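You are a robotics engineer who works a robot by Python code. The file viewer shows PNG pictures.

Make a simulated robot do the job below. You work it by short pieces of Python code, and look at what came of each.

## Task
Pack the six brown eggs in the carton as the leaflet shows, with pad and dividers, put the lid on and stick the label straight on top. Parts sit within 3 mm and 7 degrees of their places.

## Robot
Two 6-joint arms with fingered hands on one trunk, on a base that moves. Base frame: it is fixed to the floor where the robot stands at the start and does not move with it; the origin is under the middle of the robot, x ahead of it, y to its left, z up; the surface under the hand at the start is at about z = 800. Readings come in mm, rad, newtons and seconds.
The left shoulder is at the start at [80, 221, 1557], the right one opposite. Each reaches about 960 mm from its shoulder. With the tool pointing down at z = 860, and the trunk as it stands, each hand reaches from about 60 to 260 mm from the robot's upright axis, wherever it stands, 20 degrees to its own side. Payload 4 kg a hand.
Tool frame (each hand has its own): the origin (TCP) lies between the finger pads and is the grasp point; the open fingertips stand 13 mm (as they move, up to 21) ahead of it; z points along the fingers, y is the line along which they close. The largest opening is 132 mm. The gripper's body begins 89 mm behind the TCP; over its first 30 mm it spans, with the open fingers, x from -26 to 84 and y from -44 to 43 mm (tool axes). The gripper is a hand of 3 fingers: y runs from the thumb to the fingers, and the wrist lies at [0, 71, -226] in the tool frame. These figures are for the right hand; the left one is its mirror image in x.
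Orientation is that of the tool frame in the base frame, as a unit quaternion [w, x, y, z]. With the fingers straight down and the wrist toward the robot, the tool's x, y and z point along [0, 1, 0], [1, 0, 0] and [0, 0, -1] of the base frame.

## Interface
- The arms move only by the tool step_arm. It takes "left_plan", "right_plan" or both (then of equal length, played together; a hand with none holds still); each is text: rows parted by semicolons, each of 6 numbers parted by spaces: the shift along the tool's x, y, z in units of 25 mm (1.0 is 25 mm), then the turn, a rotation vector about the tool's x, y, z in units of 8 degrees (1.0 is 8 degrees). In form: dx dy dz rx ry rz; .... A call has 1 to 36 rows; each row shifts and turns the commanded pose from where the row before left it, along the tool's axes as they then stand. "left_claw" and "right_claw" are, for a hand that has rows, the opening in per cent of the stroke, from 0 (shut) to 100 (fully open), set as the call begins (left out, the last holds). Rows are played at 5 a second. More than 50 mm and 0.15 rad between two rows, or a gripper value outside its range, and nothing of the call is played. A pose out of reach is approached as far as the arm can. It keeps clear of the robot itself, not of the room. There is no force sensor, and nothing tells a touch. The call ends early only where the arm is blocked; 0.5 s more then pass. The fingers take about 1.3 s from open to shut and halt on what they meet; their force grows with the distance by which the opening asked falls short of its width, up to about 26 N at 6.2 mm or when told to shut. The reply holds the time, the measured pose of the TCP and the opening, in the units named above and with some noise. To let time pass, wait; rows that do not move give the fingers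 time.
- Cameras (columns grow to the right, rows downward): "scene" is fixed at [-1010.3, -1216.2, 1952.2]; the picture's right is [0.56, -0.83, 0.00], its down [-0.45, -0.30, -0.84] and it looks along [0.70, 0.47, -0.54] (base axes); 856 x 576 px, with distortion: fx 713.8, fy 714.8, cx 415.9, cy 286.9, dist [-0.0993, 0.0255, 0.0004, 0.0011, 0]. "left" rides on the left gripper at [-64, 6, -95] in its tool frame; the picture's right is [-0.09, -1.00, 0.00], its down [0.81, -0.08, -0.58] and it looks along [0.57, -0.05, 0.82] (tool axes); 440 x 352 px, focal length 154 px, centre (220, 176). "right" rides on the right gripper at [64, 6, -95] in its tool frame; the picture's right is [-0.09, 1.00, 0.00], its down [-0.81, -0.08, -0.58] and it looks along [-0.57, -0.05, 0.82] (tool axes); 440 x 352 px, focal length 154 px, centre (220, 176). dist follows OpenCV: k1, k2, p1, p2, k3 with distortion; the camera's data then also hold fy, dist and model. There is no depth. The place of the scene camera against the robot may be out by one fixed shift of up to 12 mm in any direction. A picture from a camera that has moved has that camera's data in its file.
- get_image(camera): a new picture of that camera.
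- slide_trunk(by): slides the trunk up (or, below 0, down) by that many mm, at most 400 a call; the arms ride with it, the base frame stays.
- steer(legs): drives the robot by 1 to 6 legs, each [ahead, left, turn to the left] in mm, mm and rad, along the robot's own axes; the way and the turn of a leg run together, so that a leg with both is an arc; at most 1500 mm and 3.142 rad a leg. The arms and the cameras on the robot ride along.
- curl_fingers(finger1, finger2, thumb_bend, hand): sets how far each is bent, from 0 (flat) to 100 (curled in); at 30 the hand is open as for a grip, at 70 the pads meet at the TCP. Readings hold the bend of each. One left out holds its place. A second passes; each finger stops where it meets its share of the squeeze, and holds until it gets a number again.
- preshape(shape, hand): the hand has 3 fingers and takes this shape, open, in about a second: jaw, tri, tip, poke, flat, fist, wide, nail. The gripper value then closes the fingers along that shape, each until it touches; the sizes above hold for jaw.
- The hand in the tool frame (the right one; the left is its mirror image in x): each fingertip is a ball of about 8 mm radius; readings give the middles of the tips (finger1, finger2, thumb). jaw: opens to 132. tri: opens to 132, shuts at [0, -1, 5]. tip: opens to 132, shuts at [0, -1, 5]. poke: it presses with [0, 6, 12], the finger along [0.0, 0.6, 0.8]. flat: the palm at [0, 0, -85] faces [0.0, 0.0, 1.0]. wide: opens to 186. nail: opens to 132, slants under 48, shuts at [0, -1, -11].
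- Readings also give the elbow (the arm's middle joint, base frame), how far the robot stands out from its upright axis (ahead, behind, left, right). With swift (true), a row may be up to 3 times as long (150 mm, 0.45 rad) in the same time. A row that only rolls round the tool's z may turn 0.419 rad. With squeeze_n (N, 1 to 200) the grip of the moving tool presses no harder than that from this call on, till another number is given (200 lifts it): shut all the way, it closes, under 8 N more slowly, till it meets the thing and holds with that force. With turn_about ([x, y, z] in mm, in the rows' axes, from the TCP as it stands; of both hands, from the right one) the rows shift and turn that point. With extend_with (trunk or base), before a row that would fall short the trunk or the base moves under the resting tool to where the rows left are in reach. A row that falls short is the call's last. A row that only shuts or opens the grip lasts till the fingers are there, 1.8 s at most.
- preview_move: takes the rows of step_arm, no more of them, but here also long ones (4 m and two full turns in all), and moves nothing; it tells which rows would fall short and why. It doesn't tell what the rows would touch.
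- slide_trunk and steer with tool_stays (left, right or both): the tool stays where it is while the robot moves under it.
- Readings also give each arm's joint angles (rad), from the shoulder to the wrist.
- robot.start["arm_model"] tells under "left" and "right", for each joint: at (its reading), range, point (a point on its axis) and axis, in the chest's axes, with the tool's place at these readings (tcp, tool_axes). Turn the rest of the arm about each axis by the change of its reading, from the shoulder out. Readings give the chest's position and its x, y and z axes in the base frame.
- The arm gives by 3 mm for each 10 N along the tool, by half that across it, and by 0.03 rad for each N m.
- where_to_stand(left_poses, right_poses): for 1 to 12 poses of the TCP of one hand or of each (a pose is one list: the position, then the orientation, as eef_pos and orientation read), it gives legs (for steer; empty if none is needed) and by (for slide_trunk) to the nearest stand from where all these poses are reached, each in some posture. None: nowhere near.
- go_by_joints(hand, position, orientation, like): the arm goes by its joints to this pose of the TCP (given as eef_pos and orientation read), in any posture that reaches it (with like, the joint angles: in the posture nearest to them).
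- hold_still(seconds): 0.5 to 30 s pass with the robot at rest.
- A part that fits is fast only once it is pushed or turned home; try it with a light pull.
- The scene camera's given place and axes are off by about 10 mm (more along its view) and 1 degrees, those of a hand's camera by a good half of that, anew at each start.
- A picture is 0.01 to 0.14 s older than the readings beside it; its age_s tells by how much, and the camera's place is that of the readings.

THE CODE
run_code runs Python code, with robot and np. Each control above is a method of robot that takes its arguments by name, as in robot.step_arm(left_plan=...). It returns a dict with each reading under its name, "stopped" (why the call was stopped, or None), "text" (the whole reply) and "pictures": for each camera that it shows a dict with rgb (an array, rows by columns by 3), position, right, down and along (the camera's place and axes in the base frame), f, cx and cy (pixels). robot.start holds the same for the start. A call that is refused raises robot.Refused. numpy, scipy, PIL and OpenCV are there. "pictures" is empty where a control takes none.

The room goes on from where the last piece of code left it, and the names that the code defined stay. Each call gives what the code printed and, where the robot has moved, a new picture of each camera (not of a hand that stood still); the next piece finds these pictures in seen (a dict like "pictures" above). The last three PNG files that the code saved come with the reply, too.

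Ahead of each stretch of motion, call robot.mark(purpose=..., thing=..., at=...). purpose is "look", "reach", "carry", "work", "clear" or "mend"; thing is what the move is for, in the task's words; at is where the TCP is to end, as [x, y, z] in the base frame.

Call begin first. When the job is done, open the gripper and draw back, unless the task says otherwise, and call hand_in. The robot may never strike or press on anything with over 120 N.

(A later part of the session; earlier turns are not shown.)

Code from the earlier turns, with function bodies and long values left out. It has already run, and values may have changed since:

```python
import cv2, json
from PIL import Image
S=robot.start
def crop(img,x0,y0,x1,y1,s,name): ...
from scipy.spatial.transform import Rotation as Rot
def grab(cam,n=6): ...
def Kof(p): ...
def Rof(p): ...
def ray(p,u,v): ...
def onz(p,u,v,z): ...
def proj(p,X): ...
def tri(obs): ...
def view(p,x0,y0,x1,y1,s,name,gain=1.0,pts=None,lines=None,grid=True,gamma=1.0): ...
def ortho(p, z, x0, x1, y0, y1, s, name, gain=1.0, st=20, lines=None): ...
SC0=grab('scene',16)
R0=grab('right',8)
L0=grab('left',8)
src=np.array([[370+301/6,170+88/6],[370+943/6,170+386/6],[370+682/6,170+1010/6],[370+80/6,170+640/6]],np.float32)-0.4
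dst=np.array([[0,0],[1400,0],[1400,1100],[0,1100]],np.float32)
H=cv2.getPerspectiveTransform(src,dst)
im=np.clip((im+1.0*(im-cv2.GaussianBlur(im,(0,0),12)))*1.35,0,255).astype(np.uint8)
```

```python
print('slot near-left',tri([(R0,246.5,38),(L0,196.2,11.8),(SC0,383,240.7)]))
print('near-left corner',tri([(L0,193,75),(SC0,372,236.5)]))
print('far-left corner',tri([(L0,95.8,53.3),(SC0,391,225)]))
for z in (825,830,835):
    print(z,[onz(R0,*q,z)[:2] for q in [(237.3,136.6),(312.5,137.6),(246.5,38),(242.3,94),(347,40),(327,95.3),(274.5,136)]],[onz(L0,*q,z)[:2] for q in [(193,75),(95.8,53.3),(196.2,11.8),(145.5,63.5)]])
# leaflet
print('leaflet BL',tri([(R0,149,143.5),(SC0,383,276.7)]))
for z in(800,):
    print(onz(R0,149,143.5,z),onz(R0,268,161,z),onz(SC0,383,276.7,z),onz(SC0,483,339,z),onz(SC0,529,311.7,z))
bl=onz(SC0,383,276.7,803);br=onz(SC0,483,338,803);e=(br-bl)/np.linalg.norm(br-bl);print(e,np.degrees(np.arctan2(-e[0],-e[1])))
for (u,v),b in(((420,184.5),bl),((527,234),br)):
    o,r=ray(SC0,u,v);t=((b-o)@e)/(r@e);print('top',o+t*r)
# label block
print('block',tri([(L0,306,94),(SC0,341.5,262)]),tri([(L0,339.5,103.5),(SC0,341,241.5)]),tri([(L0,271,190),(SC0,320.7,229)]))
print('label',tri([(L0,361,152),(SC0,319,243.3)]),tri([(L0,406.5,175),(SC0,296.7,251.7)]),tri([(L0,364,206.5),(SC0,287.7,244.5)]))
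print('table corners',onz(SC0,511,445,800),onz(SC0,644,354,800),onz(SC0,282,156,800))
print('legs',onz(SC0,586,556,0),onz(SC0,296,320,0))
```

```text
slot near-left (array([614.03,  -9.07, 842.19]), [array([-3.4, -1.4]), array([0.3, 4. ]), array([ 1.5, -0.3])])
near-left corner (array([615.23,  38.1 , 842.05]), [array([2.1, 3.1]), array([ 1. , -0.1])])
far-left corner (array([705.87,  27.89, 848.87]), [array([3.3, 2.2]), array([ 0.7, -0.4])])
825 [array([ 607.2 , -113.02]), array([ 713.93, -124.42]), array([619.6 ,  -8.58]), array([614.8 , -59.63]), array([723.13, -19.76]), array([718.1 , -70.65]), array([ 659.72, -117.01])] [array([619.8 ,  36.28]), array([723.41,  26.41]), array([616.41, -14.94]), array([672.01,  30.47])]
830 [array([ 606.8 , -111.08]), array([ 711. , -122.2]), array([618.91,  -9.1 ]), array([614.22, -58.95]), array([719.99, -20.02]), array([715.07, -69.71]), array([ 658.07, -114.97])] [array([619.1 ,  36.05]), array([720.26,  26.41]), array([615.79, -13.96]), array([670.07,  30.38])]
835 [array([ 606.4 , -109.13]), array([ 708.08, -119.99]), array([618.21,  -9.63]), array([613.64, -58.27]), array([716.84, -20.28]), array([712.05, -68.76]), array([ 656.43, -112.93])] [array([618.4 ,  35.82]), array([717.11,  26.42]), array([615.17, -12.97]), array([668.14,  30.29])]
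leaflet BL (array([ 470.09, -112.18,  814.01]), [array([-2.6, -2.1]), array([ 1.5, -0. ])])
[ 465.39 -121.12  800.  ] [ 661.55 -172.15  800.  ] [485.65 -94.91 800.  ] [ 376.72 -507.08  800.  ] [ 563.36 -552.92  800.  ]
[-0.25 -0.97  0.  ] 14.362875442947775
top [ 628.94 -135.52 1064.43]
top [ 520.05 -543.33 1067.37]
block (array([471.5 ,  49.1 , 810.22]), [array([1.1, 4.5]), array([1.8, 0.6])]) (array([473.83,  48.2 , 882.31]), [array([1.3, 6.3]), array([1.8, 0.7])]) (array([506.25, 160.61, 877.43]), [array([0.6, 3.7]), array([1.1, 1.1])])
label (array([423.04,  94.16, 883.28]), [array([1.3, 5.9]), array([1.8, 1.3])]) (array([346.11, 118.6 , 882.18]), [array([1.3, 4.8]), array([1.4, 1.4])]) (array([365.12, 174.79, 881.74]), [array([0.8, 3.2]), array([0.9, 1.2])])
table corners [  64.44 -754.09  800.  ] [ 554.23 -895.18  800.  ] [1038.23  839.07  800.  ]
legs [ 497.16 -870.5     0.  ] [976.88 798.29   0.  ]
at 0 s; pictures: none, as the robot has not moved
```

```python
from scipy.optimize import least_squares
AM=robot.start['arm_model']
def q2R(q): return Rot.from_quat([q[1],q[2],q[3],q[0]]).as_matrix()
def R2q(R):
    q=Rot.from_matrix(R).as_quat(); return [q[3],q[0],q[1],q[2]]
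def rv(w):
    w=np.asarray(w,float);t=np.linalg.norm(w)
    if t<1e-12: return np.eye(3)
    k=w/t;K=np.array([[0,-k[2],k[1]],[k[2],0,-k[0]],[-k[1],k[0],0]]);return np.eye(3)+np.sin(t)*K+(1-np.cos(t))*K@K
def lg(R): return Rot.from_matrix(R).as_rotvec()
def fk(h,q,ch):
    m=AM[h];R=np.eye(3);t=np.zeros(3);pts=[]
    for i in range(7):
        p=np.array(m['point'][i]);pts.append(R@p+t)
        if i==2: continue
        Ri=rv(np.array(m['axis'][i])/np.linalg.norm(m['axis'][i])*(q[i]-m['at'][i]))
        t=t+R@(p-Ri@p);R=R@Ri
    P=R@np.array(m['tcp'])+t;Rt=R@np.array(m['tool_axes']).T
    C=rv([0,0,ch[3]]);c=np.array(ch[:3])
    return C@P+c,C@Rt,[C@x+c for x in pts]
idx=[0,1,3,4,5,6]
def ik(h,P,R,ch,q0,lim=True):
    rg=np.array(AM[h]['range'])[idx]
    def f(x):
        q=np.zeros(7);q[idx]=x;p,r,_=fk(h,q,ch);return np.r_[p-P,200*lg(r@R.T)]
    x0=np.array(q0)[idx]
    if lim: s=least_squares(f,np.clip(x0,rg[:,0]+1e-3,rg[:,1]-1e-3),bounds=(rg[:,0],rg[:,1]),max_nfev=40)
    else: s=least_squares(f,x0,method='lm',max_nfev=200)
    q=np.zeros(7);q[idx]=s.x;return q,np.linalg.norm(s.fun)
def down(psi):
    # psi: heading of tool y in degrees
    a=np.radians(psi);y=np.array([np.cos(a),np.sin(a),0]);z=np.array([0,0,-1.]);return np.array([np.cross(y,z),y,z]).T
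q0R=S['right_joint angles'];q0L=S['left_joint angles']
print(fk('right',q0R,[4.1,.6,1556.9,0])[0])
for ch in ([4,0,1557-200,0],[120,0,1557-120,0]):
  print('chest',ch)
  for nm,P in(('carton',[665,-43,830]),('pad',[220,-615,830]),('div',[370,-650,830]),('egg',[340,-150,850]),('lid',[270,-365,850])):
    print(nm)
    for sg in(1,-1):
        q=np.array(q0R)
        out=[]
        for psi in range(0,sg*230,sg*15):
            q,e=ik('right',np.array(P),down(psi),ch,q,False)
            rg=np.array(AM['right']['range'])[idx];mg=np.min(np.minimum(q[idx]-rg[:,0],rg[:,1]-q[idx]))
            out.append(f"{psi}:{mg:.2f}" if e<1 else f"{psi}:X")
        print('  ',' '.join(out))
```

```text
[581.58 -91.37 947.21]
chest [4, 0, 1357, 0]
carton
   0:X 15:X 30:X 45:X 60:X 75:0.25 90:0.27 105:0.36 120:0.48 135:0.62 150:0.74 165:0.55 180:0.24 195:-0.10 210:-0.43 225:-0.75
   0:X -15:X -30:X -45:-0.06 -60:-0.30 -75:-0.46 -90:-0.59 -105:-0.70 -120:-0.79 -135:-0.85 -150:-0.88 -165:-0.89 -180:-1.63 -195:-1.98 -210:-2.21 -225:-2.38
pad
   0:-0.09 15:0.05 30:0.21 45:0.37 60:0.52 75:0.55 90:0.27 105:-0.04 120:-0.36 135:-0.66 150:-0.93 165:-1.16 180:-1.38 195:-1.58 210:-1.78 225:-1.99
   0:-0.09 -15:-0.23 -30:-0.35 -45:-0.44 -60:-0.49 -75:-0.50 -90:-0.46 -105:-0.39 -120:-0.28 -135:-0.15 -150:-0.00 -165:0.15 -180:0.31 -195:0.46 -210:0.51 -225:0.38
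div
   0:-0.10 15:0.03 30:0.16 45:0.31 60:0.45 75:0.60 90:0.54 105:0.26 120:-0.05 135:-0.37 150:-0.67 165:-0.94 180:-1.19 195:-1.41 210:-1.63 225:-1.85
   0:-0.10 -15:-0.20 -30:-0.27 -45:-0.32 -60:-0.32 -75:-0.30 -90:-0.24 -105:-0.15 -120:-0.03 -135:0.10 -150:0.24 -165:0.39 -180:0.53 -195:0.66 -210:0.39 -225:0.09
egg
   0:-0.62 15:-0.65 30:-0.63 45:-0.55 60:-0.45 75:-0.32 90:-0.17 105:-0.02 120:0.15 135:0.29 150:0.26 165:0.23 180:0.21 195:-0.13 210:-0.49 225:-0.80
   0:-0.62 -15:-0.55 -30:-0.44 -45:-0.31 -60:-0.17 -75:-0.01 -90:0.16 -105:0.29 -120:0.26 -135:0.23 -150:0.21 -165:-0.15 -180:-0.50 -195:-0.81 -210:-1.07 -225:-1.28
lid
   0:-0.51 15:-0.39 30:-0.26 45:-0.11 60:0.06 75:0.23 90:0.22 105:0.19 120:0.17 135:0.07 150:-0.33 165:-0.69 180:-0.98 195:-1.22 210:-1.42 225:-1.59
   0:-0.51 -15:-0.60 -30:-0.64 -45:-0.64 -60:-0.59 -75:-0.50 -90:-0.39 -105:-0.25 -120:-0.10 -135:0.07 -150:0.24 -165:0.22 -180:0.19 -195:0.17 -210:0.05 -225:-0.34
chest [120, 0, 1437, 0]
carton
   0:-0.07 15:-0.10 30:-0.09 45:-0.07 60:-0.01 75:0.07 90:0.18 105:0.31 120:0.45 135:0.60 150:0.75 165:0.68 180:0.36 195:0.01 210:-0.37 225:-0.72
   0:-0.07 -15:-0.03 -30:0.05 -45:0.15 -60:0.27 -75:0.42 -90:0.57 -105:0.72 -120:0.75 -135:0.44 -150:0.09 -165:-0.28 -180:-0.64 -195:-0.96 -210:-1.23 -225:-1.47
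pad
   0:0.22 15:0.38 30:0.53 45:0.51 60:0.47 75:0.32 90:-0.05 105:-0.43 120:-0.78 135:-1.07 150:-1.32 165:-1.54 180:-1.75 195:-1.95 210:-2.16 225:-2.39
   0:0.22 -15:0.08 -30:-0.05 -45:-0.16 -60:-0.24 -75:-0.29 -90:-0.30 -105:-0.27 -120:-0.21 -135:-0.11 -150:0.00 -165:0.14 -180:0.18 -195:0.18 -210:0.19 -225:0.22
div
   0:0.11 15:0.25 30:0.39 45:0.55 60:0.71 75:0.70 90:0.39 105:0.04 120:-0.34 135:-0.69 150:-1.00 165:-1.26 180:-1.49 195:-1.71 210:-1.92 225:-2.13
   0:0.11 -15:-0.00 -30:-0.10 -45:-0.16 -60:-0.19 -75:-0.19 -90:-0.16 -105:-0.10 -120:-0.01 -135:0.10 -150:0.24 -165:0.39 -180:0.53 -195:0.55 -210:0.58 -225:0.41
egg
   0:-0.32 15:-0.36 30:-0.37 45:-0.34 60:-0.28 75:-0.20 90:-0.09 105:0.03 120:0.18 135:0.35 150:0.34 165:0.32 180:0.31 195:0.30 210:-0.31 225:-0.88
   0:-0.32 -15:-0.25 -30:-0.15 -45:-0.03 -60:0.10 -75:0.26 -90:0.35 -105:0.33 -120:0.31 -135:0.30 -150:0.03 -165:-0.62 -180:-1.09 -195:-1.40 -210:-1.62 -225:-1.80
lid
   0:-0.10 15:0.02 30:0.17 45:0.34 60:0.34 75:0.32 90:0.31 105:0.30 120:-0.26 135:-0.84 150:-1.23 165:-1.50 180:-1.70 195:-1.87 210:-2.04 225:-2.21
   0:-0.10 -15:-0.21 -30:-0.29 -45:-0.34 -60:-0.37 -75:-0.36 -90:-0.31 -105:-0.24 -120:-0.14 -135:-0.02 -150:0.12 -165:0.28 -180:0.32 -195:0.33 -210:0.31 -225:0.30
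at 0 s; pictures: none, as the robot has not moved
```

```python
def ony(p,u,v,y):
    o,r=ray(p,u,v);return o+r*(y-o[1])/r[1]
for y in(-50,-80): print('column',ony(SC0,283,512,y),ony(SC0,243,255,y),ony(SC0,207,52,y))
print('far edge',onz(R0,421,0,800),onz(R0,350,128,800),onz(R0,228,308,800),onz(L0,18,0,800),onz(L0,66,185,800))
print('skirting',onz(R0,435,3,80),onz(R0,356,133,80),onz(SC0,680,566,80),onz(SC0,610,537,80),onz(SC0,665,576,0))
rgR=np.array(AM['right']['range'])[idx]
def ikbest(h,P,R,ch,sg):
    P=np.array(P,float)
    sh=np.array(ch[:2])+rv([0,0,ch[3]])[:2,:2]@np.array([74,-221 if h=='right' else 221])
    best=None
    m=1 if h=='right' else -1
    al=np.arctan2(*(P[:2]-sh)[::-1])-ch[3]
    q=np.array([-al*m,0.5,0,1.0,-0.6*sg*m*SG5,-1.5,SG7*sg*m*1.8])
    q,e=ik(h,P,R,ch,q,False)
    rg=np.array(AM[h]['range'])[idx];mg=np.minimum(q[idx]-rg[:,0],rg[:,1]-q[idx]);mg[2]=min(mg[2],q[3]-.45)
    return q,(mg.min() if e<1 else -9)
q=np.array(q0R)
for psi in range(0,181,30):
    q,e=ik('right',np.array([665,-43,830]),down(psi),[150,0,1480,0],q,False);print(psi,q,round(e,2))
```

```text
column [-12.59 -50.   178.9 ] [ -12.68  -50.   1101.72] [ -32.67  -50.   1589.07]
column [-38.25 -80.   224.52] [ -38.35  -80.   1123.6 ] [ -57.81  -80.   1598.41]
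far edge [803.54   7.05 800.  ] [ 782.08 -125.04  800.  ] [ 542.06 -954.87  800.  ] [803.54 -11.12 800.  ] [870.31 240.43 800.  ]
skirting [1517.44  107.25   80.  ] [1416.22 -448.68   80.  ] [  557.15 -1145.52    80.  ] [ 544.51 -920.98   80.  ] [  561.51 -1113.14    -0.  ]
0 [-0.34  0.51  0.    0.82  0.24 -1.99  0.36] 0.0
30 [-0.4   0.53  0.    0.79 -0.08 -2.02 -0.13] 0.0
60 [-0.47  0.47  0.    0.88 -0.39 -1.94 -0.61] 0.0
90 [-0.52  0.37  0.    1.04 -0.61 -1.77 -1.07] 0.0
120 [-0.53  0.26  0.    1.21 -0.7  -1.5  -1.5 ] 0.0
150 [-0.51  0.15  0.    1.35 -0.64 -1.18 -1.95] 0.0
180 [-0.45  0.08  0.    1.43 -0.36 -0.91 -2.56] 0.0
at 0 s; pictures: none, as the robot has not moved
```

```python
SG5=1;SG7=-1
keys=[('padpick',[220,-615,820],-14),('padup',[220,-615,900],-14),('divpick',[370,-650,825],-14),('divup',[370,-650,900],-14),('div2',[290,-630,825],-14),
('c174',[665,-43,815],174),('c174up',[665,-43,920],174),('c84',[667,-18,830],84),('c84up',[667,-18,900],84),('eggfar',[690,10,835],129),('egg',[375,-90,850],166),('egg2',[290,-205,850],120),('lid',[270,-365,850],166)]
res=[]
for x in (80,130,180):
  for y in (0,-80):
    for dz in (0,-60,-120):
        ch=[x,y,1557+dz,0]
        m=[ikbest('right',P,down(ps),ch,1)[1] for n,P,ps in keys]
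        print(x,y,dz,np.array(m))
```

```text
80 0 0 [ 0.39  0.16 -9.    0.16  0.32  0.2   0.52 -9.   -9.   -9.    0.75  0.54
 -1.47]
80 0 -60 [ 0.21  0.01  0.21 -0.03  0.17  0.59  0.44 -9.    0.21 -0.02  0.64  0.48
 -1.36]
80 0 -120 [ 0.06 -0.12  0.01 -0.18  0.    0.5   0.37  0.24  0.04  0.43  0.45  0.33
 -1.25]
80 -80 0 [ 0.3   0.09  0.27  0.01  0.24 -9.    0.6  -9.   -9.   -9.    0.81  0.35
 -1.13]
80 -80 -60 [ 0.14 -0.05  0.06 -0.15  0.07  0.37  0.61 -9.   -9.   -9.    0.68  0.22
 -1.01]
80 -80 -120 [-0.   -0.19 -0.11 -0.3  -0.09  0.66  0.53 -9.    0.1  -0.08  0.55  0.09
 -0.91]
130 0 0 [ 0.44  0.22  0.03  0.15  0.38  0.49  0.55 -9.    0.28 -9.    0.67  0.46
 -1.79]
130 0 -60 [ 0.27  0.08  0.2  -0.02  0.2   0.62  0.47  0.24  0.09  0.41  0.59  0.34
 -1.68]
130 0 -120 [ 0.12 -0.06  0.02 -0.17  0.04  0.52  0.4   0.12 -0.06  0.53  0.4   0.22
 -1.57]
130 -80 0 [ 0.37  0.17  0.26  0.03  0.28  0.25  0.73 -9.   -9.   -9.    0.71  0.24
 -1.93]
130 -80 -60 [ 0.22  0.03  0.07 -0.13  0.12  0.61  0.64 -9.    0.13 -0.16  0.59  0.1
 -1.83]
130 -80 -120 [ 0.08 -0.1  -0.09 -0.27 -0.03  0.71  0.56  0.17 -0.05  0.39  0.45 -0.04
 -1.73]
180 0 0 [ 0.38  0.29  0.25  0.16  0.42  0.68  0.59  0.13  0.16  0.31  0.62  0.24
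 -2.05]
180 0 -60 [ 0.34  0.15  0.21  0.01  0.25  0.67  0.51  0.19 -0.    0.59  0.56  0.1
 -1.95]
180 0 -120 [ 0.19  0.02  0.04 -0.13  0.1   0.57  0.44  0.02 -0.14  0.44  0.37 -0.03
 -1.85]
180 -80 0 [ 0.39  0.26  0.28  0.06  0.34  0.5   0.78 -9.    0.21 -9.    0.51  0.13
 -2.45]
180 -80 -60 [ 0.3   0.12  0.1  -0.08  0.18  0.79  0.68  0.19  0.01  0.34  0.47 -0.02
 -2.37]
180 -80 -120 [ 0.17 -0.01 -0.05 -0.22  0.04  0.75  0.6   0.04 -0.15  0.43  0.34 -0.17
 -2.29]
at 0 s; pictures: none, as the robot has not moved
```

```python
import time
t=time.time()
g=[robot.get_image(camera='right') for i in range(12)]
print(time.time()-t,g[0]['text'],g[0]['taken'])
print(np.array([x['pictures']['right']['position'] for x in g]))
print(np.array([x['pictures']['right']['along'] for x in g])*1000)
pv=robot.preview_move(right_plan="0 -1 0 0 0 0")
print(pv)
view(R0,300,115,400,215,9,'a.png',2.0)
view(R0,70,150,150,230,9,'b.png',2.0)
print([m for m in dir(robot) if not m.startswith('_')])
```

```text
4.940967321395874 taken 
[[ 590.2  -30.7 1036.6]
 [ 590.2  -30.7 1036.6]
 [ 590.2  -30.7 1036.6]
 [ 590.2  -30.7 1036.6]
 [ 590.2  -30.7 1036.6]
 [ 590.2  -30.7 1036.6]
 [ 590.2  -30.7 1036.6]
 [ 590.2  -30.7 1036.6]
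 [ 590.2  -30.7 1036.6]
 [ 590.2  -30.7 1036.6]
 [ 590.2  -30.7 1036.6]
 [ 590.2  -30.7 1036.6]]
[[ -53.3 -572.8 -818. ]
 [ -53.3 -572.8 -818. ]
 [ -53.3 -572.8 -818. ]
 [ -53.3 -572.8 -818. ]
 [ -53.3 -572.8 -818. ]
 [ -53.3 -572.8 -818. ]
 [ -53.3 -572.8 -818. ]
 [ -53.3 -572.8 -818. ]
 [ -53.3 -572.8 -818. ]
 [ -53.3 -572.8 -818. ]
 [ -53.3 -572.8 -818. ]
 [ -53.3 -572.8 -818. ]]
{'stopped': None, 'text': 'right hand would fall short: row 1 (row 1: joint 5 at its end (1 is at the shoulder); short by 24.0 mm and 0.0 rad; no clear posture reaches the last pose from here; it does with the base 450.0 mm ahead and 0.0 to the left; it does with the tool turned by [0.0, -0.262, 0.0] rad about the base axes; with extend_with the robot looks for a place from which the rows are in reach)\nright fingertips at the last pose, as now bent (base frame): [[631.0, -81.0, 939.0], [631.0, -105.0, 939.0], [482.0, -93.0, 940.0]]', 'right hand would fall short': 'row 1 (row 1: joint 5 at its end (1 is at the shoulder); short by 24.0 mm and 0.0 rad; no clear posture reaches the last pose from here; it does with the base 450.0 mm ahead and 0.0 to the left; it does with the tool turned by [0.0, -0.262, 0.0] rad about the base axes; with extend_with the robot looks for a place from which the rows are in reach)', 'right fingertips at the last pose, as now bent (base frame)': [[631.0, -81.0, 939.0], [631.0, -105.0, 939.0], [482.0, -93.0, 940.0]], 'pictures': {}}
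['Refused', 'start']
at 0 s; pictures: scene, a.png, b.png
```

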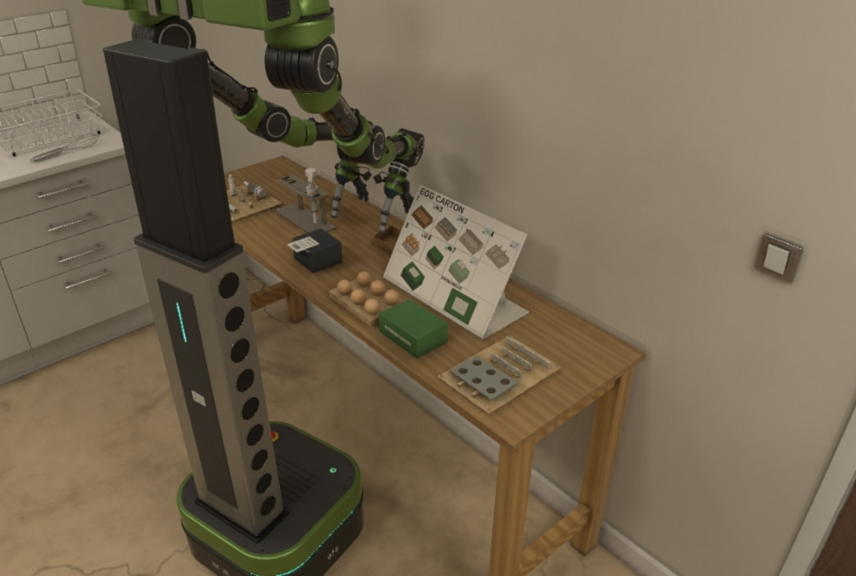

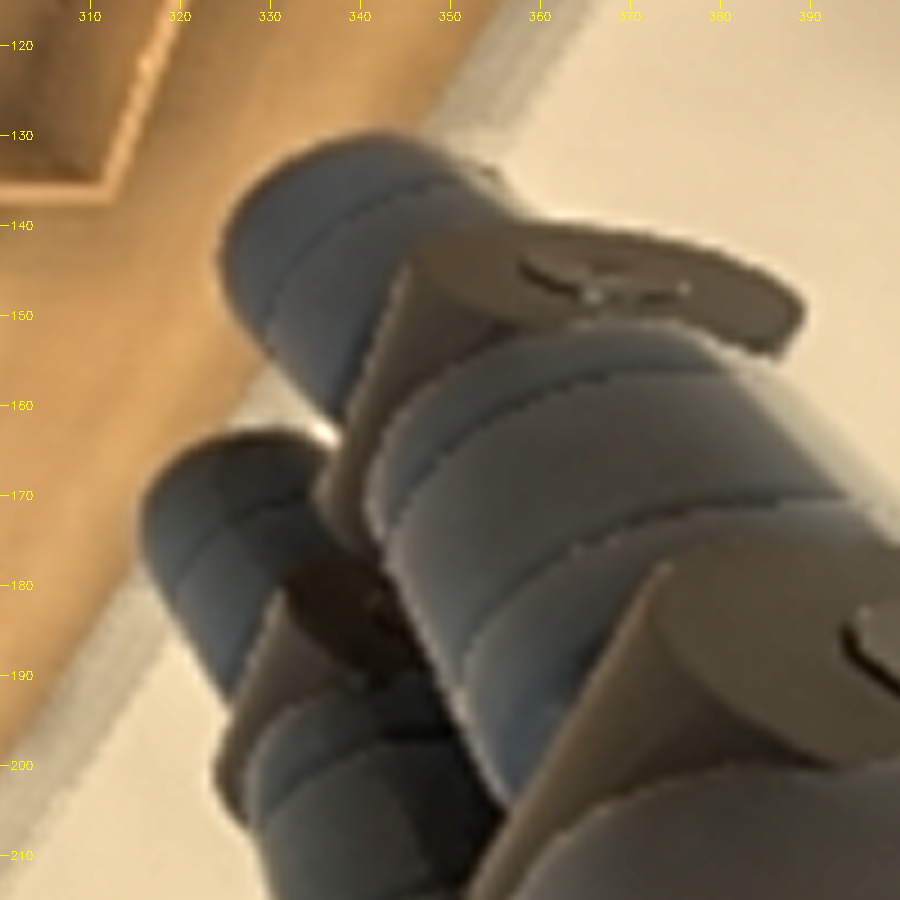

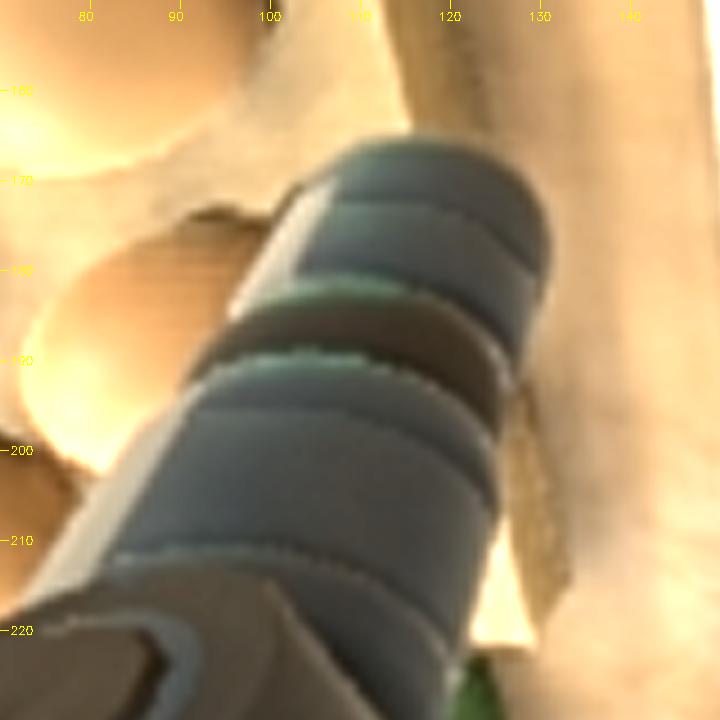

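```python
from scipy.interpolate import PchipInterpolator
from scipy.spatial.transform import RotationSpline
LOG=[];PICS={'R0':R0,'L0':L0,'SC0':SC0}
ST=dict(S)
def meas(h,r=None):
    r=r or ST; return np.array(r[h+'_eef_pos'],float),q2R(r[h+'_orientation'])
CMD={'right':(np.array([585,-92.6,943.]),down(0)),'left':(np.array([585,92.6,943.]),down(0))}
def ori(psi,tx=0,ty=0):
    return down(psi)@rv([np.radians(tx),0,0])@rv([0,np.radians(ty),0])
def ypr(R):
    # psi, tx, ty (deg) of ori()
    y=R[:,1];psi=np.degrees(np.arctan2(y[1],y[0]));M=down(psi).T@R
    a=Rot.from_matrix(M).as_euler('XYZ',degrees=True);return np.array([psi,a[0],a[1]])
def path(way,step=42,rstep=.135,n=None,ease=True):
    # way: list of [x,y,z,psi,tx,ty]; smooth curve through them -> list of (P,R), start excluded
    W=np.array([list(w)+[0]*(6-len(w)) for w in way],float)
    c=lambda d:np.maximum(np.linalg.norm(d[:,:3],axis=1)/step,np.radians(np.linalg.norm(d[:,3:],axis=1))/rstep)+1e-6
    s=np.r_[0,np.cumsum(c(np.diff(W,axis=0)))]
    D=PchipInterpolator(s,W)(np.linspace(0,s[-1],600)) if len(W)>2 else np.linspace(W[0],W[1],600)
    L=np.r_[0,np.cumsum(c(np.diff(D,axis=0)))]
    m=n or int(np.ceil(L[-1]+(1.2 if ease else 0)))
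    w=np.ones(m)
    if ease and m>=3: w[0]=.5;w[-1]=.35
    t=np.cumsum(w)/w.sum()*L[-1]
    Q=np.stack([np.interp(t,L,D[:,k]) for k in range(6)],1)
    return [(q[:3],ori(*q[3:])) for q in Q]
def cur(h,near=None):
    P,R=CMD[h];a=ypr(R)
    if near is not None: a[0]+=360*round((near-a[0])/360)
    return list(P)+list(a)
def rows(h,poses):
    P,R=CMD[h];out=[]
    for p,r in poses:
        d=R.T@(p-P)/25;w=np.degrees(lg(R.T@r))/8
        out.append(' '.join(f'{x:.4f}' for x in np.r_[d,w]));P,R=p,r
    return '; '.join(out)
def chest():
    return list(ST['chest position'])+[ST['robot x, y, heading'][2]]
def check(h,poses,ch=None,show=True):
    q=np.array(ST[h+'_joint angles']);ch=ch or chest();rg=np.array(AM[h]['range'])[idx];o=[]
    for p,r in poses:
        q2,e=ik(h,p,r,ch,q,False);mg=np.minimum(q2[idx]-rg[:,0],rg[:,1]-q2[idx])
        o.append(f"{mg.min():.2f}/{mg.argmin()+1}"+('X' if e>1 else '')+('!' if np.abs(q2-q).max()>.35 else ''));q=q2
    if show: print(h,len(poses),' '.join(o),q)
    return q
def upd(r,tag=''):
    ST.update({k:v for k,v in r.items() if k not in('pictures','text')})
    LOG.append((tag,{k:v for k,v in r.items() if k!='pictures'},{h:(CMD[h][0].copy(),CMD[h][1].copy()) for h in CMD}))
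def rep(h):
    P,R=meas(h);print(h,'t',ST['time_s'],'meas',P,ypr(R),'| meas-cmd',P-CMD[h][0],np.degrees(lg(R@CMD[h][1].T)),'| w',ST[h+'_gripper_width'],'bend',ST[h+'_bend'],'q',ST[h+'_joint angles'],'chest',ST['chest position'],'stopped',ST['stopped'])
def go(right=None,left=None,rc=None,lc=None,**kw):
    a=dict(kw)
    if right is not None: a['right_plan']=rows('right',right)
    if left is not None: a['left_plan']=rows('left',left)
    if rc is not None: a['right_claw']=rc
    if lc is not None: a['left_claw']=lc
    r=robot.step_arm(**a)
    if right is not None: CMD['right']=right[-1]
    if left is not None: CMD['left']=left[-1]
    upd(r)
    if r['stopped']: print('STOPPED',r['text'])
    for h,p in(('right',right),('left',left)):
        if p is not None: rep(h)
    return r
def pre(h,poses):
    print(robot.preview_move(**{h+'_plan':rows(h,poses)})['text'])
print(ori(0,25)[:,2])
pr=path([cur('right'),[500,-88,965,0,25],[400,-105,985,0,35],[230,-340,975,5,25],[65,-590,945,-14,0]])
pl=path([cur('left'),[500,100,975,0,28],[380,150,1000,-25,40],[280,220,1000,-70,20],[215,260,990,-104,0]],n=len(pr))
check('right',pr);check('left',pl);pre('right',pr);pre('left',pl)
```

```text
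[-0.42  0.   -0.91]
right 22 0.02/5 0.05/5X -0.06/5X -0.17/5X -0.42/5! -0.57/5 -0.66/5 -0.72/5 -0.76/5 -0.78/5 -0.76/5 -0.71/5 -0.63/5 -0.54/5 -0.43/5 -0.31/5 -0.20/5 -0.09/5 -0.01/5 0.06/5 0.12/5 0.14/5 [ 1.44  0.02  0.    1.62 -0.68 -1.87 -1.32]
left 22 0.02/5 0.05/5X -0.05/5X -0.15/5X -0.26/5X -0.17/5 -0.35/3 -0.51/3 -0.67/3 -0.82/3 -0.98/3 -1.12/3 -1.25/3 -1.37/3 -1.48/3 -1.58/3 -1.67/3 -1.75/3 -1.81/3 -1.86/3 -1.90/3 -1.91/3 [-0.25  1.21  0.   -1.88 -2.2  -0.92  0.89]
right hand would fall short: row 3, 4, 5, 6, 7, 8, 9, 10, 11, 12, 13, 14, 15, 16, 17, 18, 19, 20, 21, 22 (row 3: joint 5 at its end (1 is at the shoulder); short by 16.0 mm and 0.087 rad; another posture of the arm reaches the last pose; with extend_with the robot looks for a place from which the rows are in reach)
right fingertips at the last pose, as now bent (base frame): [[137.0, -596.0, 941.0], [131.0, -619.0, 941.0], [-10.0, -572.0, 942.0]]
left hand would fall short: row 3, 4, 5, 6, 7, 8, 9, 10, 11, 12, 13, 14, 15, 16, 17, 18, 19, 20, 21, 22 (row 3: joint 5 at its end (1 is at the shoulder); short by 17.0 mm and 0.105 rad; another posture of the arm reaches the last pose; with extend_with the robot looks for a place from which the rows are in reach)
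left fingertips at the last pose, as now bent (base frame): [[183.0, 191.0, 985.0], [206.0, 185.0, 985.0], [231.0, 333.0, 986.0]]
at 0 s; pictures: scene
```

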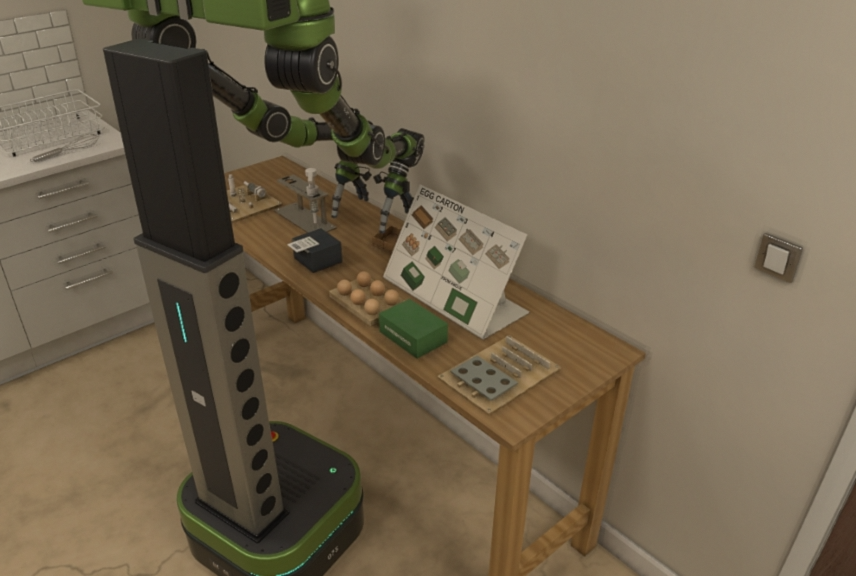

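```python
pr=path([cur('right'),[505,-86,960,0,-18],[405,-100,980,0,-28],[230,-340,970,10,-18],[65,-590,935,-14,0]])
pl=path([cur('left'),[505,100,970,0,-22],[390,150,995,-25,-28],[290,220,995,-70,-15],[215,260,985,-104,0]],n=len(pr))
check('right',pr);check('left',pl);pre('right',pr);pre('left',pl)
```

```text
right 21 -0.05/5 -0.07/5! -0.04/5 -0.01/5 0.03/5 0.05/5 0.05/5 0.05/5 0.05/5 0.05/5 0.06/5 0.07/5 0.10/5 0.13/5 0.16/5 0.17/5 0.18/5 0.18/5 0.17/5 0.16/5 0.16/5 [ 1.44  0.03  0.    1.59 -0.67 -1.85 -1.3 ]
left 21 -0.03/5 -0.06/5 -0.04/5 -0.02/5 -0.03/5 -0.03/5 -0.02/5 0.00/5 0.02/5 0.02/5 0.02/5 0.02/5 0.04/5 0.06/5 0.10/5 0.15/5 0.21/5 0.27/5 0.29/3 0.28/3 0.28/3 [-0.25 -0.72  0.    2.28 -0.7  -1.57 -1.56]
right hand would fall short: row 1, 2, 3, 4, 5, 6, 7, 8, 9, 10, 11, 12, 13, 14, 15, 16, 17, 18, 19, 20, 21 (row 1: joint 5 at its end (1 is at the shoulder); short by 13.0 mm and 0.07 rad; another posture of the arm reaches the last pose; with extend_with the robot looks for a place from which the rows are in reach)
right fingertips at the last pose, as now bent (base frame): [[137.0, -596.0, 931.0], [132.0, -619.0, 931.0], [-10.0, -572.0, 932.0]]
left hand would fall short: row 1, 2, 3, 4, 5, 6, 7, 8, 9, 10, 11, 12, 13, 14, 15, 16, 17, 20 (row 1: joint 5 at its end (1 is at the shoulder); short by 9.0 mm and 0.052 rad; another posture of the arm reaches the last pose; with extend_with the robot looks for a place from which the rows are in reach)
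left fingertips at the last pose, as now bent (base frame): [[183.0, 191.0, 980.0], [206.0, 185.0, 980.0], [230.0, 333.0, 981.0]]
at 0 s; pictures: scene
```

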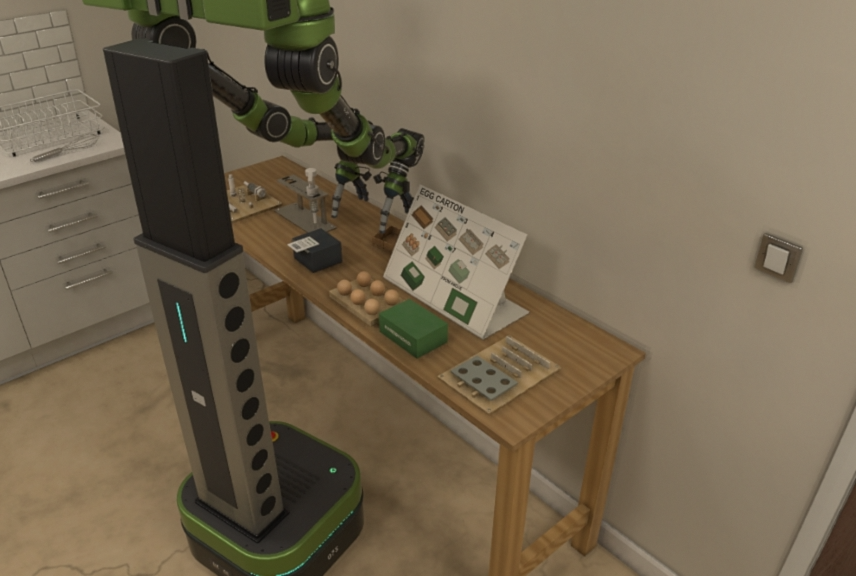

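```python
pr=path([cur('right'),[565,-89,945,0,-12],[505,-86,960,0,-27],[405,-100,975,0,-36],[230,-340,970,10,-21],[65,-590,935,-14,0]])
pl=path([cur('left'),[565,95,947,0,-13],[505,103,967,-3,-30],[390,150,990,-25,-38],[290,220,990,-70,-23],[215,260,985,-104,0]],n=len(pr))
check('right',pr);check('left',pl)
t=robot.preview_move(right_plan=rows('right',pr),left_plan=rows('left',pl))['text'];print(t)
for i in range(10): print(i,pr[i][0],ypr(pr[i][1]),pl[i][0],ypr(pl[i][1]))
```

```text
right 22 -0.01/5 -0.01/5 0.03/5 0.09/5 0.14/5 0.20/5 0.23/5 0.24/5 0.23/5 0.21/5 0.18/5 0.16/5 0.15/5 0.16/5 0.17/5 0.18/5 0.19/5 0.19/5 0.18/5 0.18/5 0.17/5 0.16/5 [ 1.44  0.03  0.    1.59 -0.67 -1.85 -1.3 ]
left 22 -0.01/5 -0.01/5 0.02/5 0.06/5 0.12/5 0.15/5 0.19/5 0.23/5 0.25/5 0.25/5 0.23/5 0.21/5 0.19/5 0.19/5 0.20/5 0.22/5 0.26/5 0.30/5 0.30/3 0.29/3 0.28/3 0.28/3 [-0.25 -0.72  0.    2.28 -0.7  -1.57 -1.56]
left hand would fall short: row 1, 2, 3, 4, 5, 6, 7, 8, 9, 10, 11, 12, 13, 14, 15, 16, 17, 20, 21, 22 (row 1: joint 5 at its end (1 is at the shoulder); short by 4.0 mm and 0.052 rad; another posture of the arm reaches the last pose; with extend_with the robot looks for a place from which the rows are in reach)
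right hand would fall short: row 1, 2, 3, 4, 5, 6, 7, 8, 9, 10, 11, 12, 13, 14, 15, 16, 17, 18, 19, 20, 21 (row 1: joint 5 at its end (1 is at the shoulder); short by 4.0 mm and 0.052 rad; another posture of the arm reaches the last pose; with extend_with the robot looks for a place from which the rows are in reach)
left fingertips at the last pose, as now bent (base frame): [[183.0, 191.0, 980.0], [206.0, 185.0, 980.0], [230.0, 333.0, 981.0]]
right fingertips at the last pose, as now bent (base frame): [[137.0, -596.0, 931.0], [132.0, -620.0, 931.0], [-10.0, -572.0, 931.0]]
0 [581.07 -91.34 943.24] [ 0.   -3.78  0.  ] [581.61  92.97 943.38] [ 0.   -3.47  0.  ]
1 [566.54 -89.16 944.82] [  0.   -11.33   0.  ] [570.26  94.35 945.8 ] [  0.   -10.42   0.  ]
2 [543.97 -87.33 950.  ] [  0.   -18.89   0.  ] [554.55  96.2  950.15] [ -0.21 -17.37   0.  ]
3 [509.43 -86.02 959.08] [  0.   -26.32   0.  ] [533.16  98.74 957.92] [ -1.21 -24.24   0.  ]
4 [469.26 -88.37 966.92] [  0.   -31.49   0.  ] [501.5  103.7  967.92] [ -3.28 -30.44   0.  ]
5 [429.2  -94.49 973.26] [  0.   -35.07   0.  ] [466.52 114.72 976.67] [ -8.05 -33.88   0.  ]
6 [ 389.99 -105.8   974.97] [  0.13 -35.88   0.  ] [433.02 128.72 984.06] [-14.46 -36.28   0.  ]
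7 [ 357.55 -130.59  974.69] [  1.33 -34.71   0.  ] [403.6  142.79 989.01] [-21.25 -37.73   0.  ]
8 [ 331.89 -162.54  974.2 ] [  3.1  -32.85   0.  ] [380.05 155.76 990.  ] [-28.18 -37.88   0.  ]
9 [ 310.15 -197.32  973.59] [  4.99 -30.68   0.  ] [361.33 167.68 990.  ] [-35.05 -36.86   0.  ]
at 0 s; pictures: scene
```

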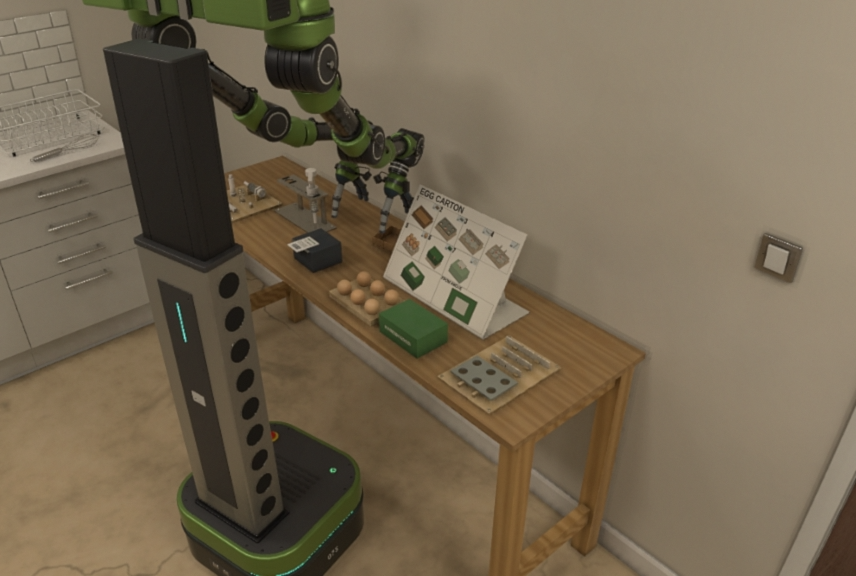

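```python
def P6(*w):
    w=list(w)+[0]*(6-len(w));return (np.array(w[:3],float),ori(*w[3:]))
pr=[P6(598,-90,934,0,-8.2)]+path([[598,-90,934,0,-8.2],[575,-87,938,0,-18],[505,-86,958,0,-30],[405,-100,975,0,-36],[230,-340,970,10,-21],[65,-590,935,-14,0]])
pl=[P6(598,94,934,0,-8.2)]+path([[598,94,934,0,-8.2],[575,97,940,0,-19],[505,103,965,-3,-32],[390,150,990,-25,-38],[290,220,990,-70,-23],[215,260,985,-104,0]],n=len(pr)-1)
check('right',pr);check('left',pl)
t=robot.preview_move(right_plan=rows('right',pr),left_plan=rows('left',pl))['text'];print(t)
```

```text
right 23 0.09/5 0.08/5 0.10/5 0.13/5 0.16/5 0.19/5 0.22/5 0.24/5 0.24/5 0.22/5 0.20/5 0.18/5 0.16/5 0.15/5 0.16/5 0.17/5 0.18/5 0.19/5 0.19/5 0.18/5 0.18/5 0.17/5 0.16/5 [ 1.44  0.03  0.    1.59 -0.67 -1.85 -1.3 ]
left 23 0.09/5 0.08/5 0.09/5 0.12/5 0.15/5 0.17/5 0.19/5 0.22/5 0.24/5 0.25/5 0.24/5 0.22/5 0.20/5 0.19/5 0.19/5 0.20/5 0.23/5 0.26/5 0.30/5 0.30/3 0.29/3 0.28/3 0.28/3 [-0.25 -0.72  0.    2.28 -0.7  -1.57 -1.56]
right hand would fall short: row 13, 14, 15, 16, 17, 18, 19, 20, 21, 22, 23 (row 13: the arm would meet the robot's body; short by 22.0 mm and 0.017 rad; another posture of the arm reaches the last pose; with extend_with the robot looks for a place from which the rows are in reach)
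left fingertips at the last pose, as now bent (base frame): [[183.0, 191.0, 980.0], [206.0, 185.0, 980.0], [231.0, 333.0, 981.0]]
right fingertips at the last pose, as now bent (base frame): [[137.0, -596.0, 931.0], [132.0, -619.0, 931.0], [-10.0, -572.0, 932.0]]
at 0 s; pictures: scene
```

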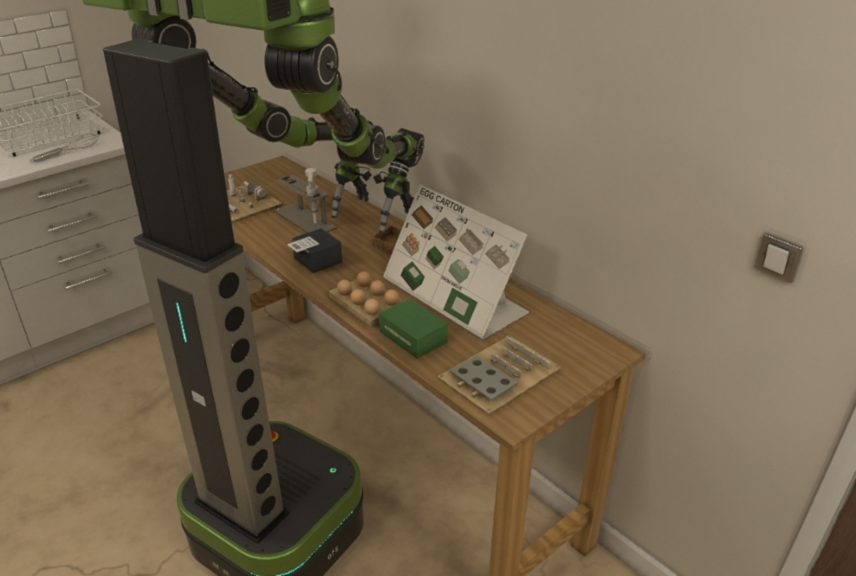

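```python
def elb(h,poses,ch=None):
    q=np.array(ST[h+'_joint angles']);ch=ch or chest()
    for i,(p,r) in enumerate(poses):
        q,e=ik(h,p,r,ch,q,False);print(i+1,p,fk(h,q,ch)[2][3]-[ch[0],ch[1],0],q)
elb('right',pr[:16])
pr=[P6(598,-90,934,0,-8.2)]+path([[598,-90,934,0,-8.2],[575,-87,938,0,-18],[505,-86,958,0,-30],[410,-105,975,0,-35],[290,-400,970,0,-18],[65,-590,935,-14,0]])
pl=[P6(598,94,934,0,-8.2)]+path([[598,94,934,0,-8.2],[575,97,940,0,-19],[505,103,965,-3,-32],[390,150,990,-25,-38],[290,220,990,-70,-23],[215,260,985,-104,0]],n=len(pr)-1)
check('right',pr)
t=robot.preview_move(right_plan=rows('right',pr),left_plan=rows('left',pl))['text'];print(t)
```

```text
1 [598. -90. 934.] [ 311.58 -165.48 1269.  ] [-0.23  0.6   0.    0.78  0.13 -1.92  0.24]
2 [592.   -88.61 934.7 ] [ 285.23 -169.18 1248.64] [-0.24  0.51  0.    0.94  0.12 -1.93  0.26]
3 [570.23 -86.84 939.1 ] [ 228.87 -178.45 1215.79] [-0.27  0.33  0.    1.23  0.1  -1.91  0.29]
4 [534.05 -86.17 950.07] [ 165.75 -191.93 1192.62] [-0.31  0.15  0.    1.5   0.08 -1.88  0.33]
5 [495.15 -86.19 960.16] [ 113.52 -206.82 1182.67] [-0.35  0.    0.    1.7   0.06 -1.85  0.37]
6 [456.   -89.8  968.49] [  68.03 -224.18 1180.56] [-0.4  -0.13  0.    1.85  0.04 -1.82  0.41]
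7 [416.93 -96.99 974.44] [  26.95 -243.89 1184.31] [-0.44 -0.25  0.    1.97  0.03 -1.79  0.45]
8 [ 379.83 -111.72  974.92] [  -8.63 -261.31 1192.2 ] [-0.44 -0.35  0.    2.05  0.03 -1.77  0.45]
9 [ 350.18 -138.69  974.57] [ -42.63 -267.46 1202.47] [-0.37 -0.45  0.    2.12  0.04 -1.77  0.35]
10 [ 326.27 -170.97  974.06] [ -72.75 -257.07 1212.69] [-0.24 -0.52  0.    2.17  0.03 -1.78  0.18]
11 [ 305.58 -205.42  973.44] [ -93.67 -230.06 1220.59] [-0.05 -0.57  0.    2.2  -0.01 -1.8  -0.04]
12 [ 286.45 -240.77  972.71] [ -99.4  -192.51 1224.58] [ 0.16 -0.59  0.    2.21 -0.06 -1.83 -0.29]
13 [ 267.68 -276.32  971.88] [ -88.53 -155.18 1224.29] [ 0.38 -0.59  0.    2.22 -0.13 -1.85 -0.55]
14 [ 248.12 -311.43  970.93] [ -65.98 -126.9  1220.74] [ 0.58 -0.57  0.    2.21 -0.21 -1.85 -0.79]
15 [ 226.39 -345.22  969.8 ] [ -38.92 -109.87 1215.68] [ 0.77 -0.54  0.    2.19 -0.28 -1.85 -0.99]
16 [ 203.64 -378.3   967.78] [ -11.02 -104.85 1209.22] [ 0.93 -0.5   0.    2.16 -0.35 -1.84 -1.15]
right 23 0.09/5 0.08/5 0.10/5 0.13/5 0.15/5 0.18/5 0.20/5 0.20/5 0.18/5 0.15/5 0.11/5 0.06/5 0.03/5 -0.00/5 -0.01/5 -0.01/5 0.01/5 0.03/5 0.05/5 0.08/5 0.11/5 0.15/5 0.16/5 [ 1.44  0.03  0.    1.59 -0.67 -1.85 -1.3 ]
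every row is in reach
left fingertips at the last pose, as now bent (base frame): [[183.0, 191.0, 980.0], [206.0, 185.0, 980.0], [231.0, 333.0, 981.0]]
right fingertips at the last pose, as now bent (base frame): [[137.0, -596.0, 931.0], [131.0, -619.0, 931.0], [-10.0, -572.0, 932.0]]
at 0 s; pictures: scene
```

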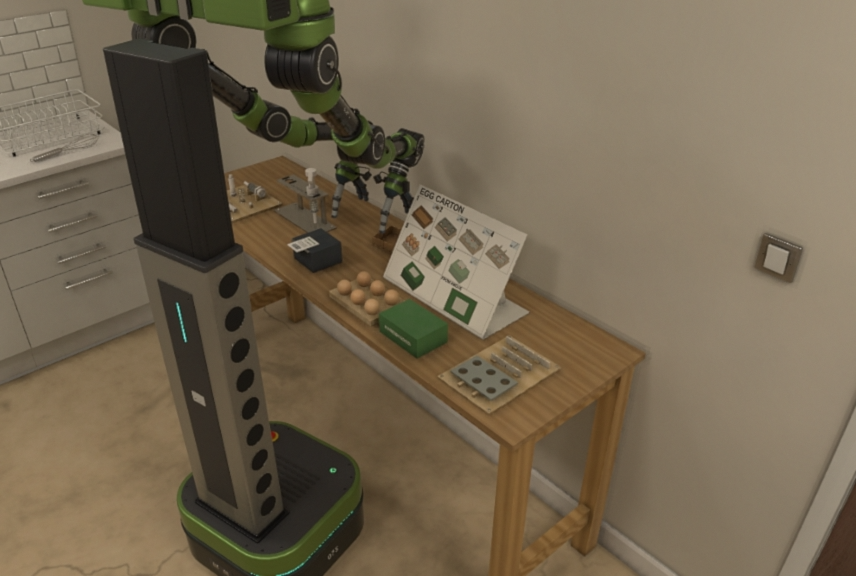

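```python
pr=[P6(598,-90,934,0,-8.2)]+path([[598,-90,934,0,-8.2],[575,-87,938,0,-18],[505,-86,958,0,-30],[410,-105,975,0,-35],[290,-400,970,3,-22],[65,-590,935,-14,0]])
pl=[P6(598,94,934,0,-8.2)]+path([[598,94,934,0,-8.2],[575,97,940,0,-19],[505,103,965,-3,-32],[390,150,990,-25,-38],[290,220,990,-70,-23],[215,260,985,-104,0]],n=len(pr)-1)
t=robot.preview_move(right_plan=rows('right',pr),left_plan=rows('left',pl))['text'];print(t)
def snap(name,h,n=4):
    p=grab(h,n);p['h']=h;p['meas']=meas(h);p['cmd']=(CMD[h][0].copy(),CMD[h][1].copy());p['tips']=np.array(ST[h+'_fingertips']);p['q']=list(ST[h+'_joint angles']);p['ch']=chest();PICS[name]=p;return p
for p,h in((R0,'right'),(L0,'left')):
    p['h']=h;p['meas']=meas(h);p['cmd']=CMD[h];p['tips']=np.array(ST[h+'_fingertips']);p['q']=list(ST[h+'_joint angles']);p['ch']=chest()
if 'every row' in t:
    robot.mark(purpose='reach',thing='pad',at=[65,-590,935])
    r=go(pr[:7],pl[:7])
    R1=snap('R1','right');L1=snap('L1','left');SC1=grab('scene',8)
    view(R1,0,0,440,352,3,'a.png',1.4);view(L1,0,0,440,352,3,'b.png',1.4);view(SC1,270,130,450,300,6,'c.png',1.6)
    print(r['text'])
```

```text
right hand would fall short: row 13 (row 13: the arm would meet the robot's body; short by 26.0 mm and 0.017 rad; another posture of the arm reaches the last pose; with extend_with the robot looks for a place from which the rows are in reach)
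left fingertips at the last pose, as now bent (base frame): [[183.0, 191.0, 980.0], [206.0, 185.0, 980.0], [231.0, 333.0, 981.0]]
right fingertips at the last pose, as now bent (base frame): [[137.0, -596.0, 931.0], [131.0, -619.0, 931.0], [-11.0, -572.0, 932.0]]
at 0 s; pictures: scene
```

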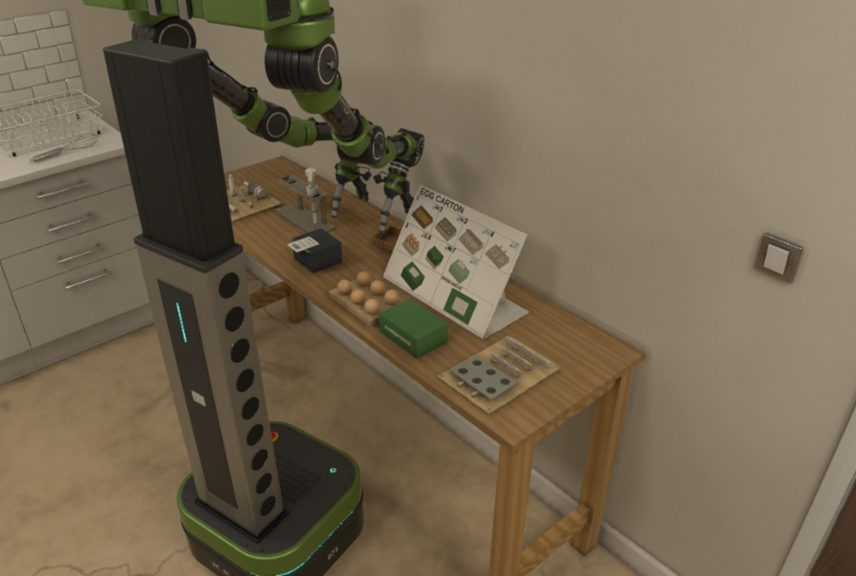

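```python
elb('right',pr[:17])
robot.mark(purpose='reach',thing='pad',at=[65,-590,935])
r=go(pr[:7],pl[:7])
R1=snap('R1','right');L1=snap('L1','left');SC1=grab('scene',8)
view(R1,0,0,440,352,3,'a.png',1.4);view(L1,0,0,440,352,3,'b.png',1.4);view(SC1,270,130,450,300,6,'c.png',1.6)
print(r['text'])
```

```text
1 [598. -90. 934.] [ 311.58 -165.48 1269.  ] [-0.23  0.6   0.    0.78  0.13 -1.92  0.24]
2 [591.86 -88.58 934.72] [ 284.76 -169.25 1248.3 ] [-0.24  0.51  0.    0.94  0.12 -1.93  0.26]
3 [569.47 -86.82 939.29] [ 227.29 -178.74 1215.05] [-0.27  0.33  0.    1.24  0.1  -1.91  0.29]
4 [532.61 -86.16 950.45] [ 163.23 -192.56 1191.96] [-0.31  0.14  0.    1.51  0.08 -1.88  0.33]
5 [493.02 -86.41 960.67] [ 111.37 -207.56 1182.43] [-0.36 -0.    0.    1.7   0.06 -1.85  0.37]
6 [453.37 -91.87 969.04] [  66.59 -224.73 1180.59] [-0.39 -0.13  0.    1.85  0.05 -1.83  0.4 ]
7 [ 414.51 -102.98  974.85] [  25.07 -243.5  1184.53] [-0.42 -0.25  0.    1.97  0.04 -1.81  0.43]
8 [ 384.51 -129.74  974.85] [ -10.21 -253.86 1191.81] [-0.36 -0.35  0.    2.05  0.04 -1.8   0.37]
9 [ 366.87 -166.58  974.49] [ -36.63 -247.46 1198.47] [-0.23 -0.41  0.    2.1   0.03 -1.81  0.23]
10 [ 354.36 -205.52  974.01] [ -51.87 -228.52 1202.65] [-0.06 -0.45  0.    2.13  0.01 -1.83  0.04]
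11 [ 343.86 -245.06  973.45] [ -53.69 -204.23 1203.6 ] [ 0.13 -0.46  0.    2.14 -0.03 -1.85 -0.16]
12 [ 333.74 -284.69  972.79] [ -43.03 -182.55 1201.55] [ 0.31 -0.44  0.    2.13 -0.07 -1.88 -0.36]
13 [ 322.7  -324.08  972.04] [ -24.19 -168.73 1197.55] [ 0.48 -0.41  0.    2.11 -0.13 -1.91 -0.55]
14 [ 309.19 -362.68  971.14] [  -2.46 -163.76 1192.98] [ 0.63 -0.36  0.    2.08 -0.18 -1.93 -0.72]
15 [ 290.63 -399.05  970.03] [  17.32 -164.78 1189.16] [ 0.76 -0.32  0.    2.05 -0.24 -1.94 -0.87]
16 [ 266.33 -431.88  968.02] [  33.36 -168.81 1186.41] [ 0.88 -0.28  0.    2.01 -0.31 -1.94 -1.  ]
17 [ 239.2  -462.31  964.66] [  47.25 -176.52 1184.11] [ 0.99 -0.24  0.    1.97 -0.37 -1.93 -1.1 ]
right t 2.8 meas [ 412.5 -103.6  975.3] [  0.   -34.72   0.  ] | meas-cmd [-2.01 -0.62  0.45] [0.   0.25 0.  ] | w 131.7 bend [30.0, 30.0, 30.0] q [-0.422, -0.257, 0.0, 1.986, 0.04, -1.813, 0.431] chest [1.7, -0.3, 1556.7] stopped None
left t 2.8 meas [446.3 120.1 980.5] [-10.95 -35.73   0.12] | meas-cmd [-2.63 -0.22  0.67] [ 0.12  0.11 -0.06] | w 131.9 bend [30.0, 30.0, 30.0] q [-0.29, -0.204, 0.0, 1.95, 0.007, -1.819, 0.101] chest [1.7, -0.3, 1556.7] stopped None
time_s: 2.8
left_eef_pos: [446.3, 120.1, 980.5]
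left_orientation: [0.236, 0.734, 0.606, 0.196]
left_gripper_width: 131.9
left_shape: jaw
left_bend: [30.0, 30.0, 30.0]
left_fingertips: [[-12.1, 74.0, 5.2], [12.9, 74.7, 4.7], [0.2, -74.8, 4.6]]
left_joint angles: [-0.29, -0.204, 0.0, 1.95, 0.007, -1.819, 0.101]
left_elbow: [43.4, 229.6, 1183.3]
right_eef_pos: [412.5, -103.6, 975.3]
right_orientation: [0.211, 0.675, 0.675, 0.211]
right_gripper_width: 131.7
right_shape: jaw
right_bend: [30.0, 30.0, 30.0]
right_fingertips: [[11.8, 73.4, 5.3], [-11.1, 73.6, 4.9], [0.4, -74.7, 3.9]]
right_joint angles: [-0.422, -0.257, 0.0, 1.986, 0.04, -1.813, 0.431]
right_elbow: [27.7, -245.3, 1185.8]
left joints allow a turn about the tool's z of: [3.142, -2.793]
right joints allow a turn about the tool's z of: [2.269, -3.491]
trunk travel left (down, up): [-809.0, 31.0]
robot x, y, heading: [3.2, 0.1, 0.003]
stands out: [523.0, 290.0, 310.0, 316.0]
chest position: [1.7, -0.3, 1556.7]
chest axes: [[1.0, 0.0, -0.0011], [0.0, 1.0, 0.0], [0.0011, 0.0, 1.0]]
at 3 s; pictures: scene, right, left, a.png, b.png, c.png
```

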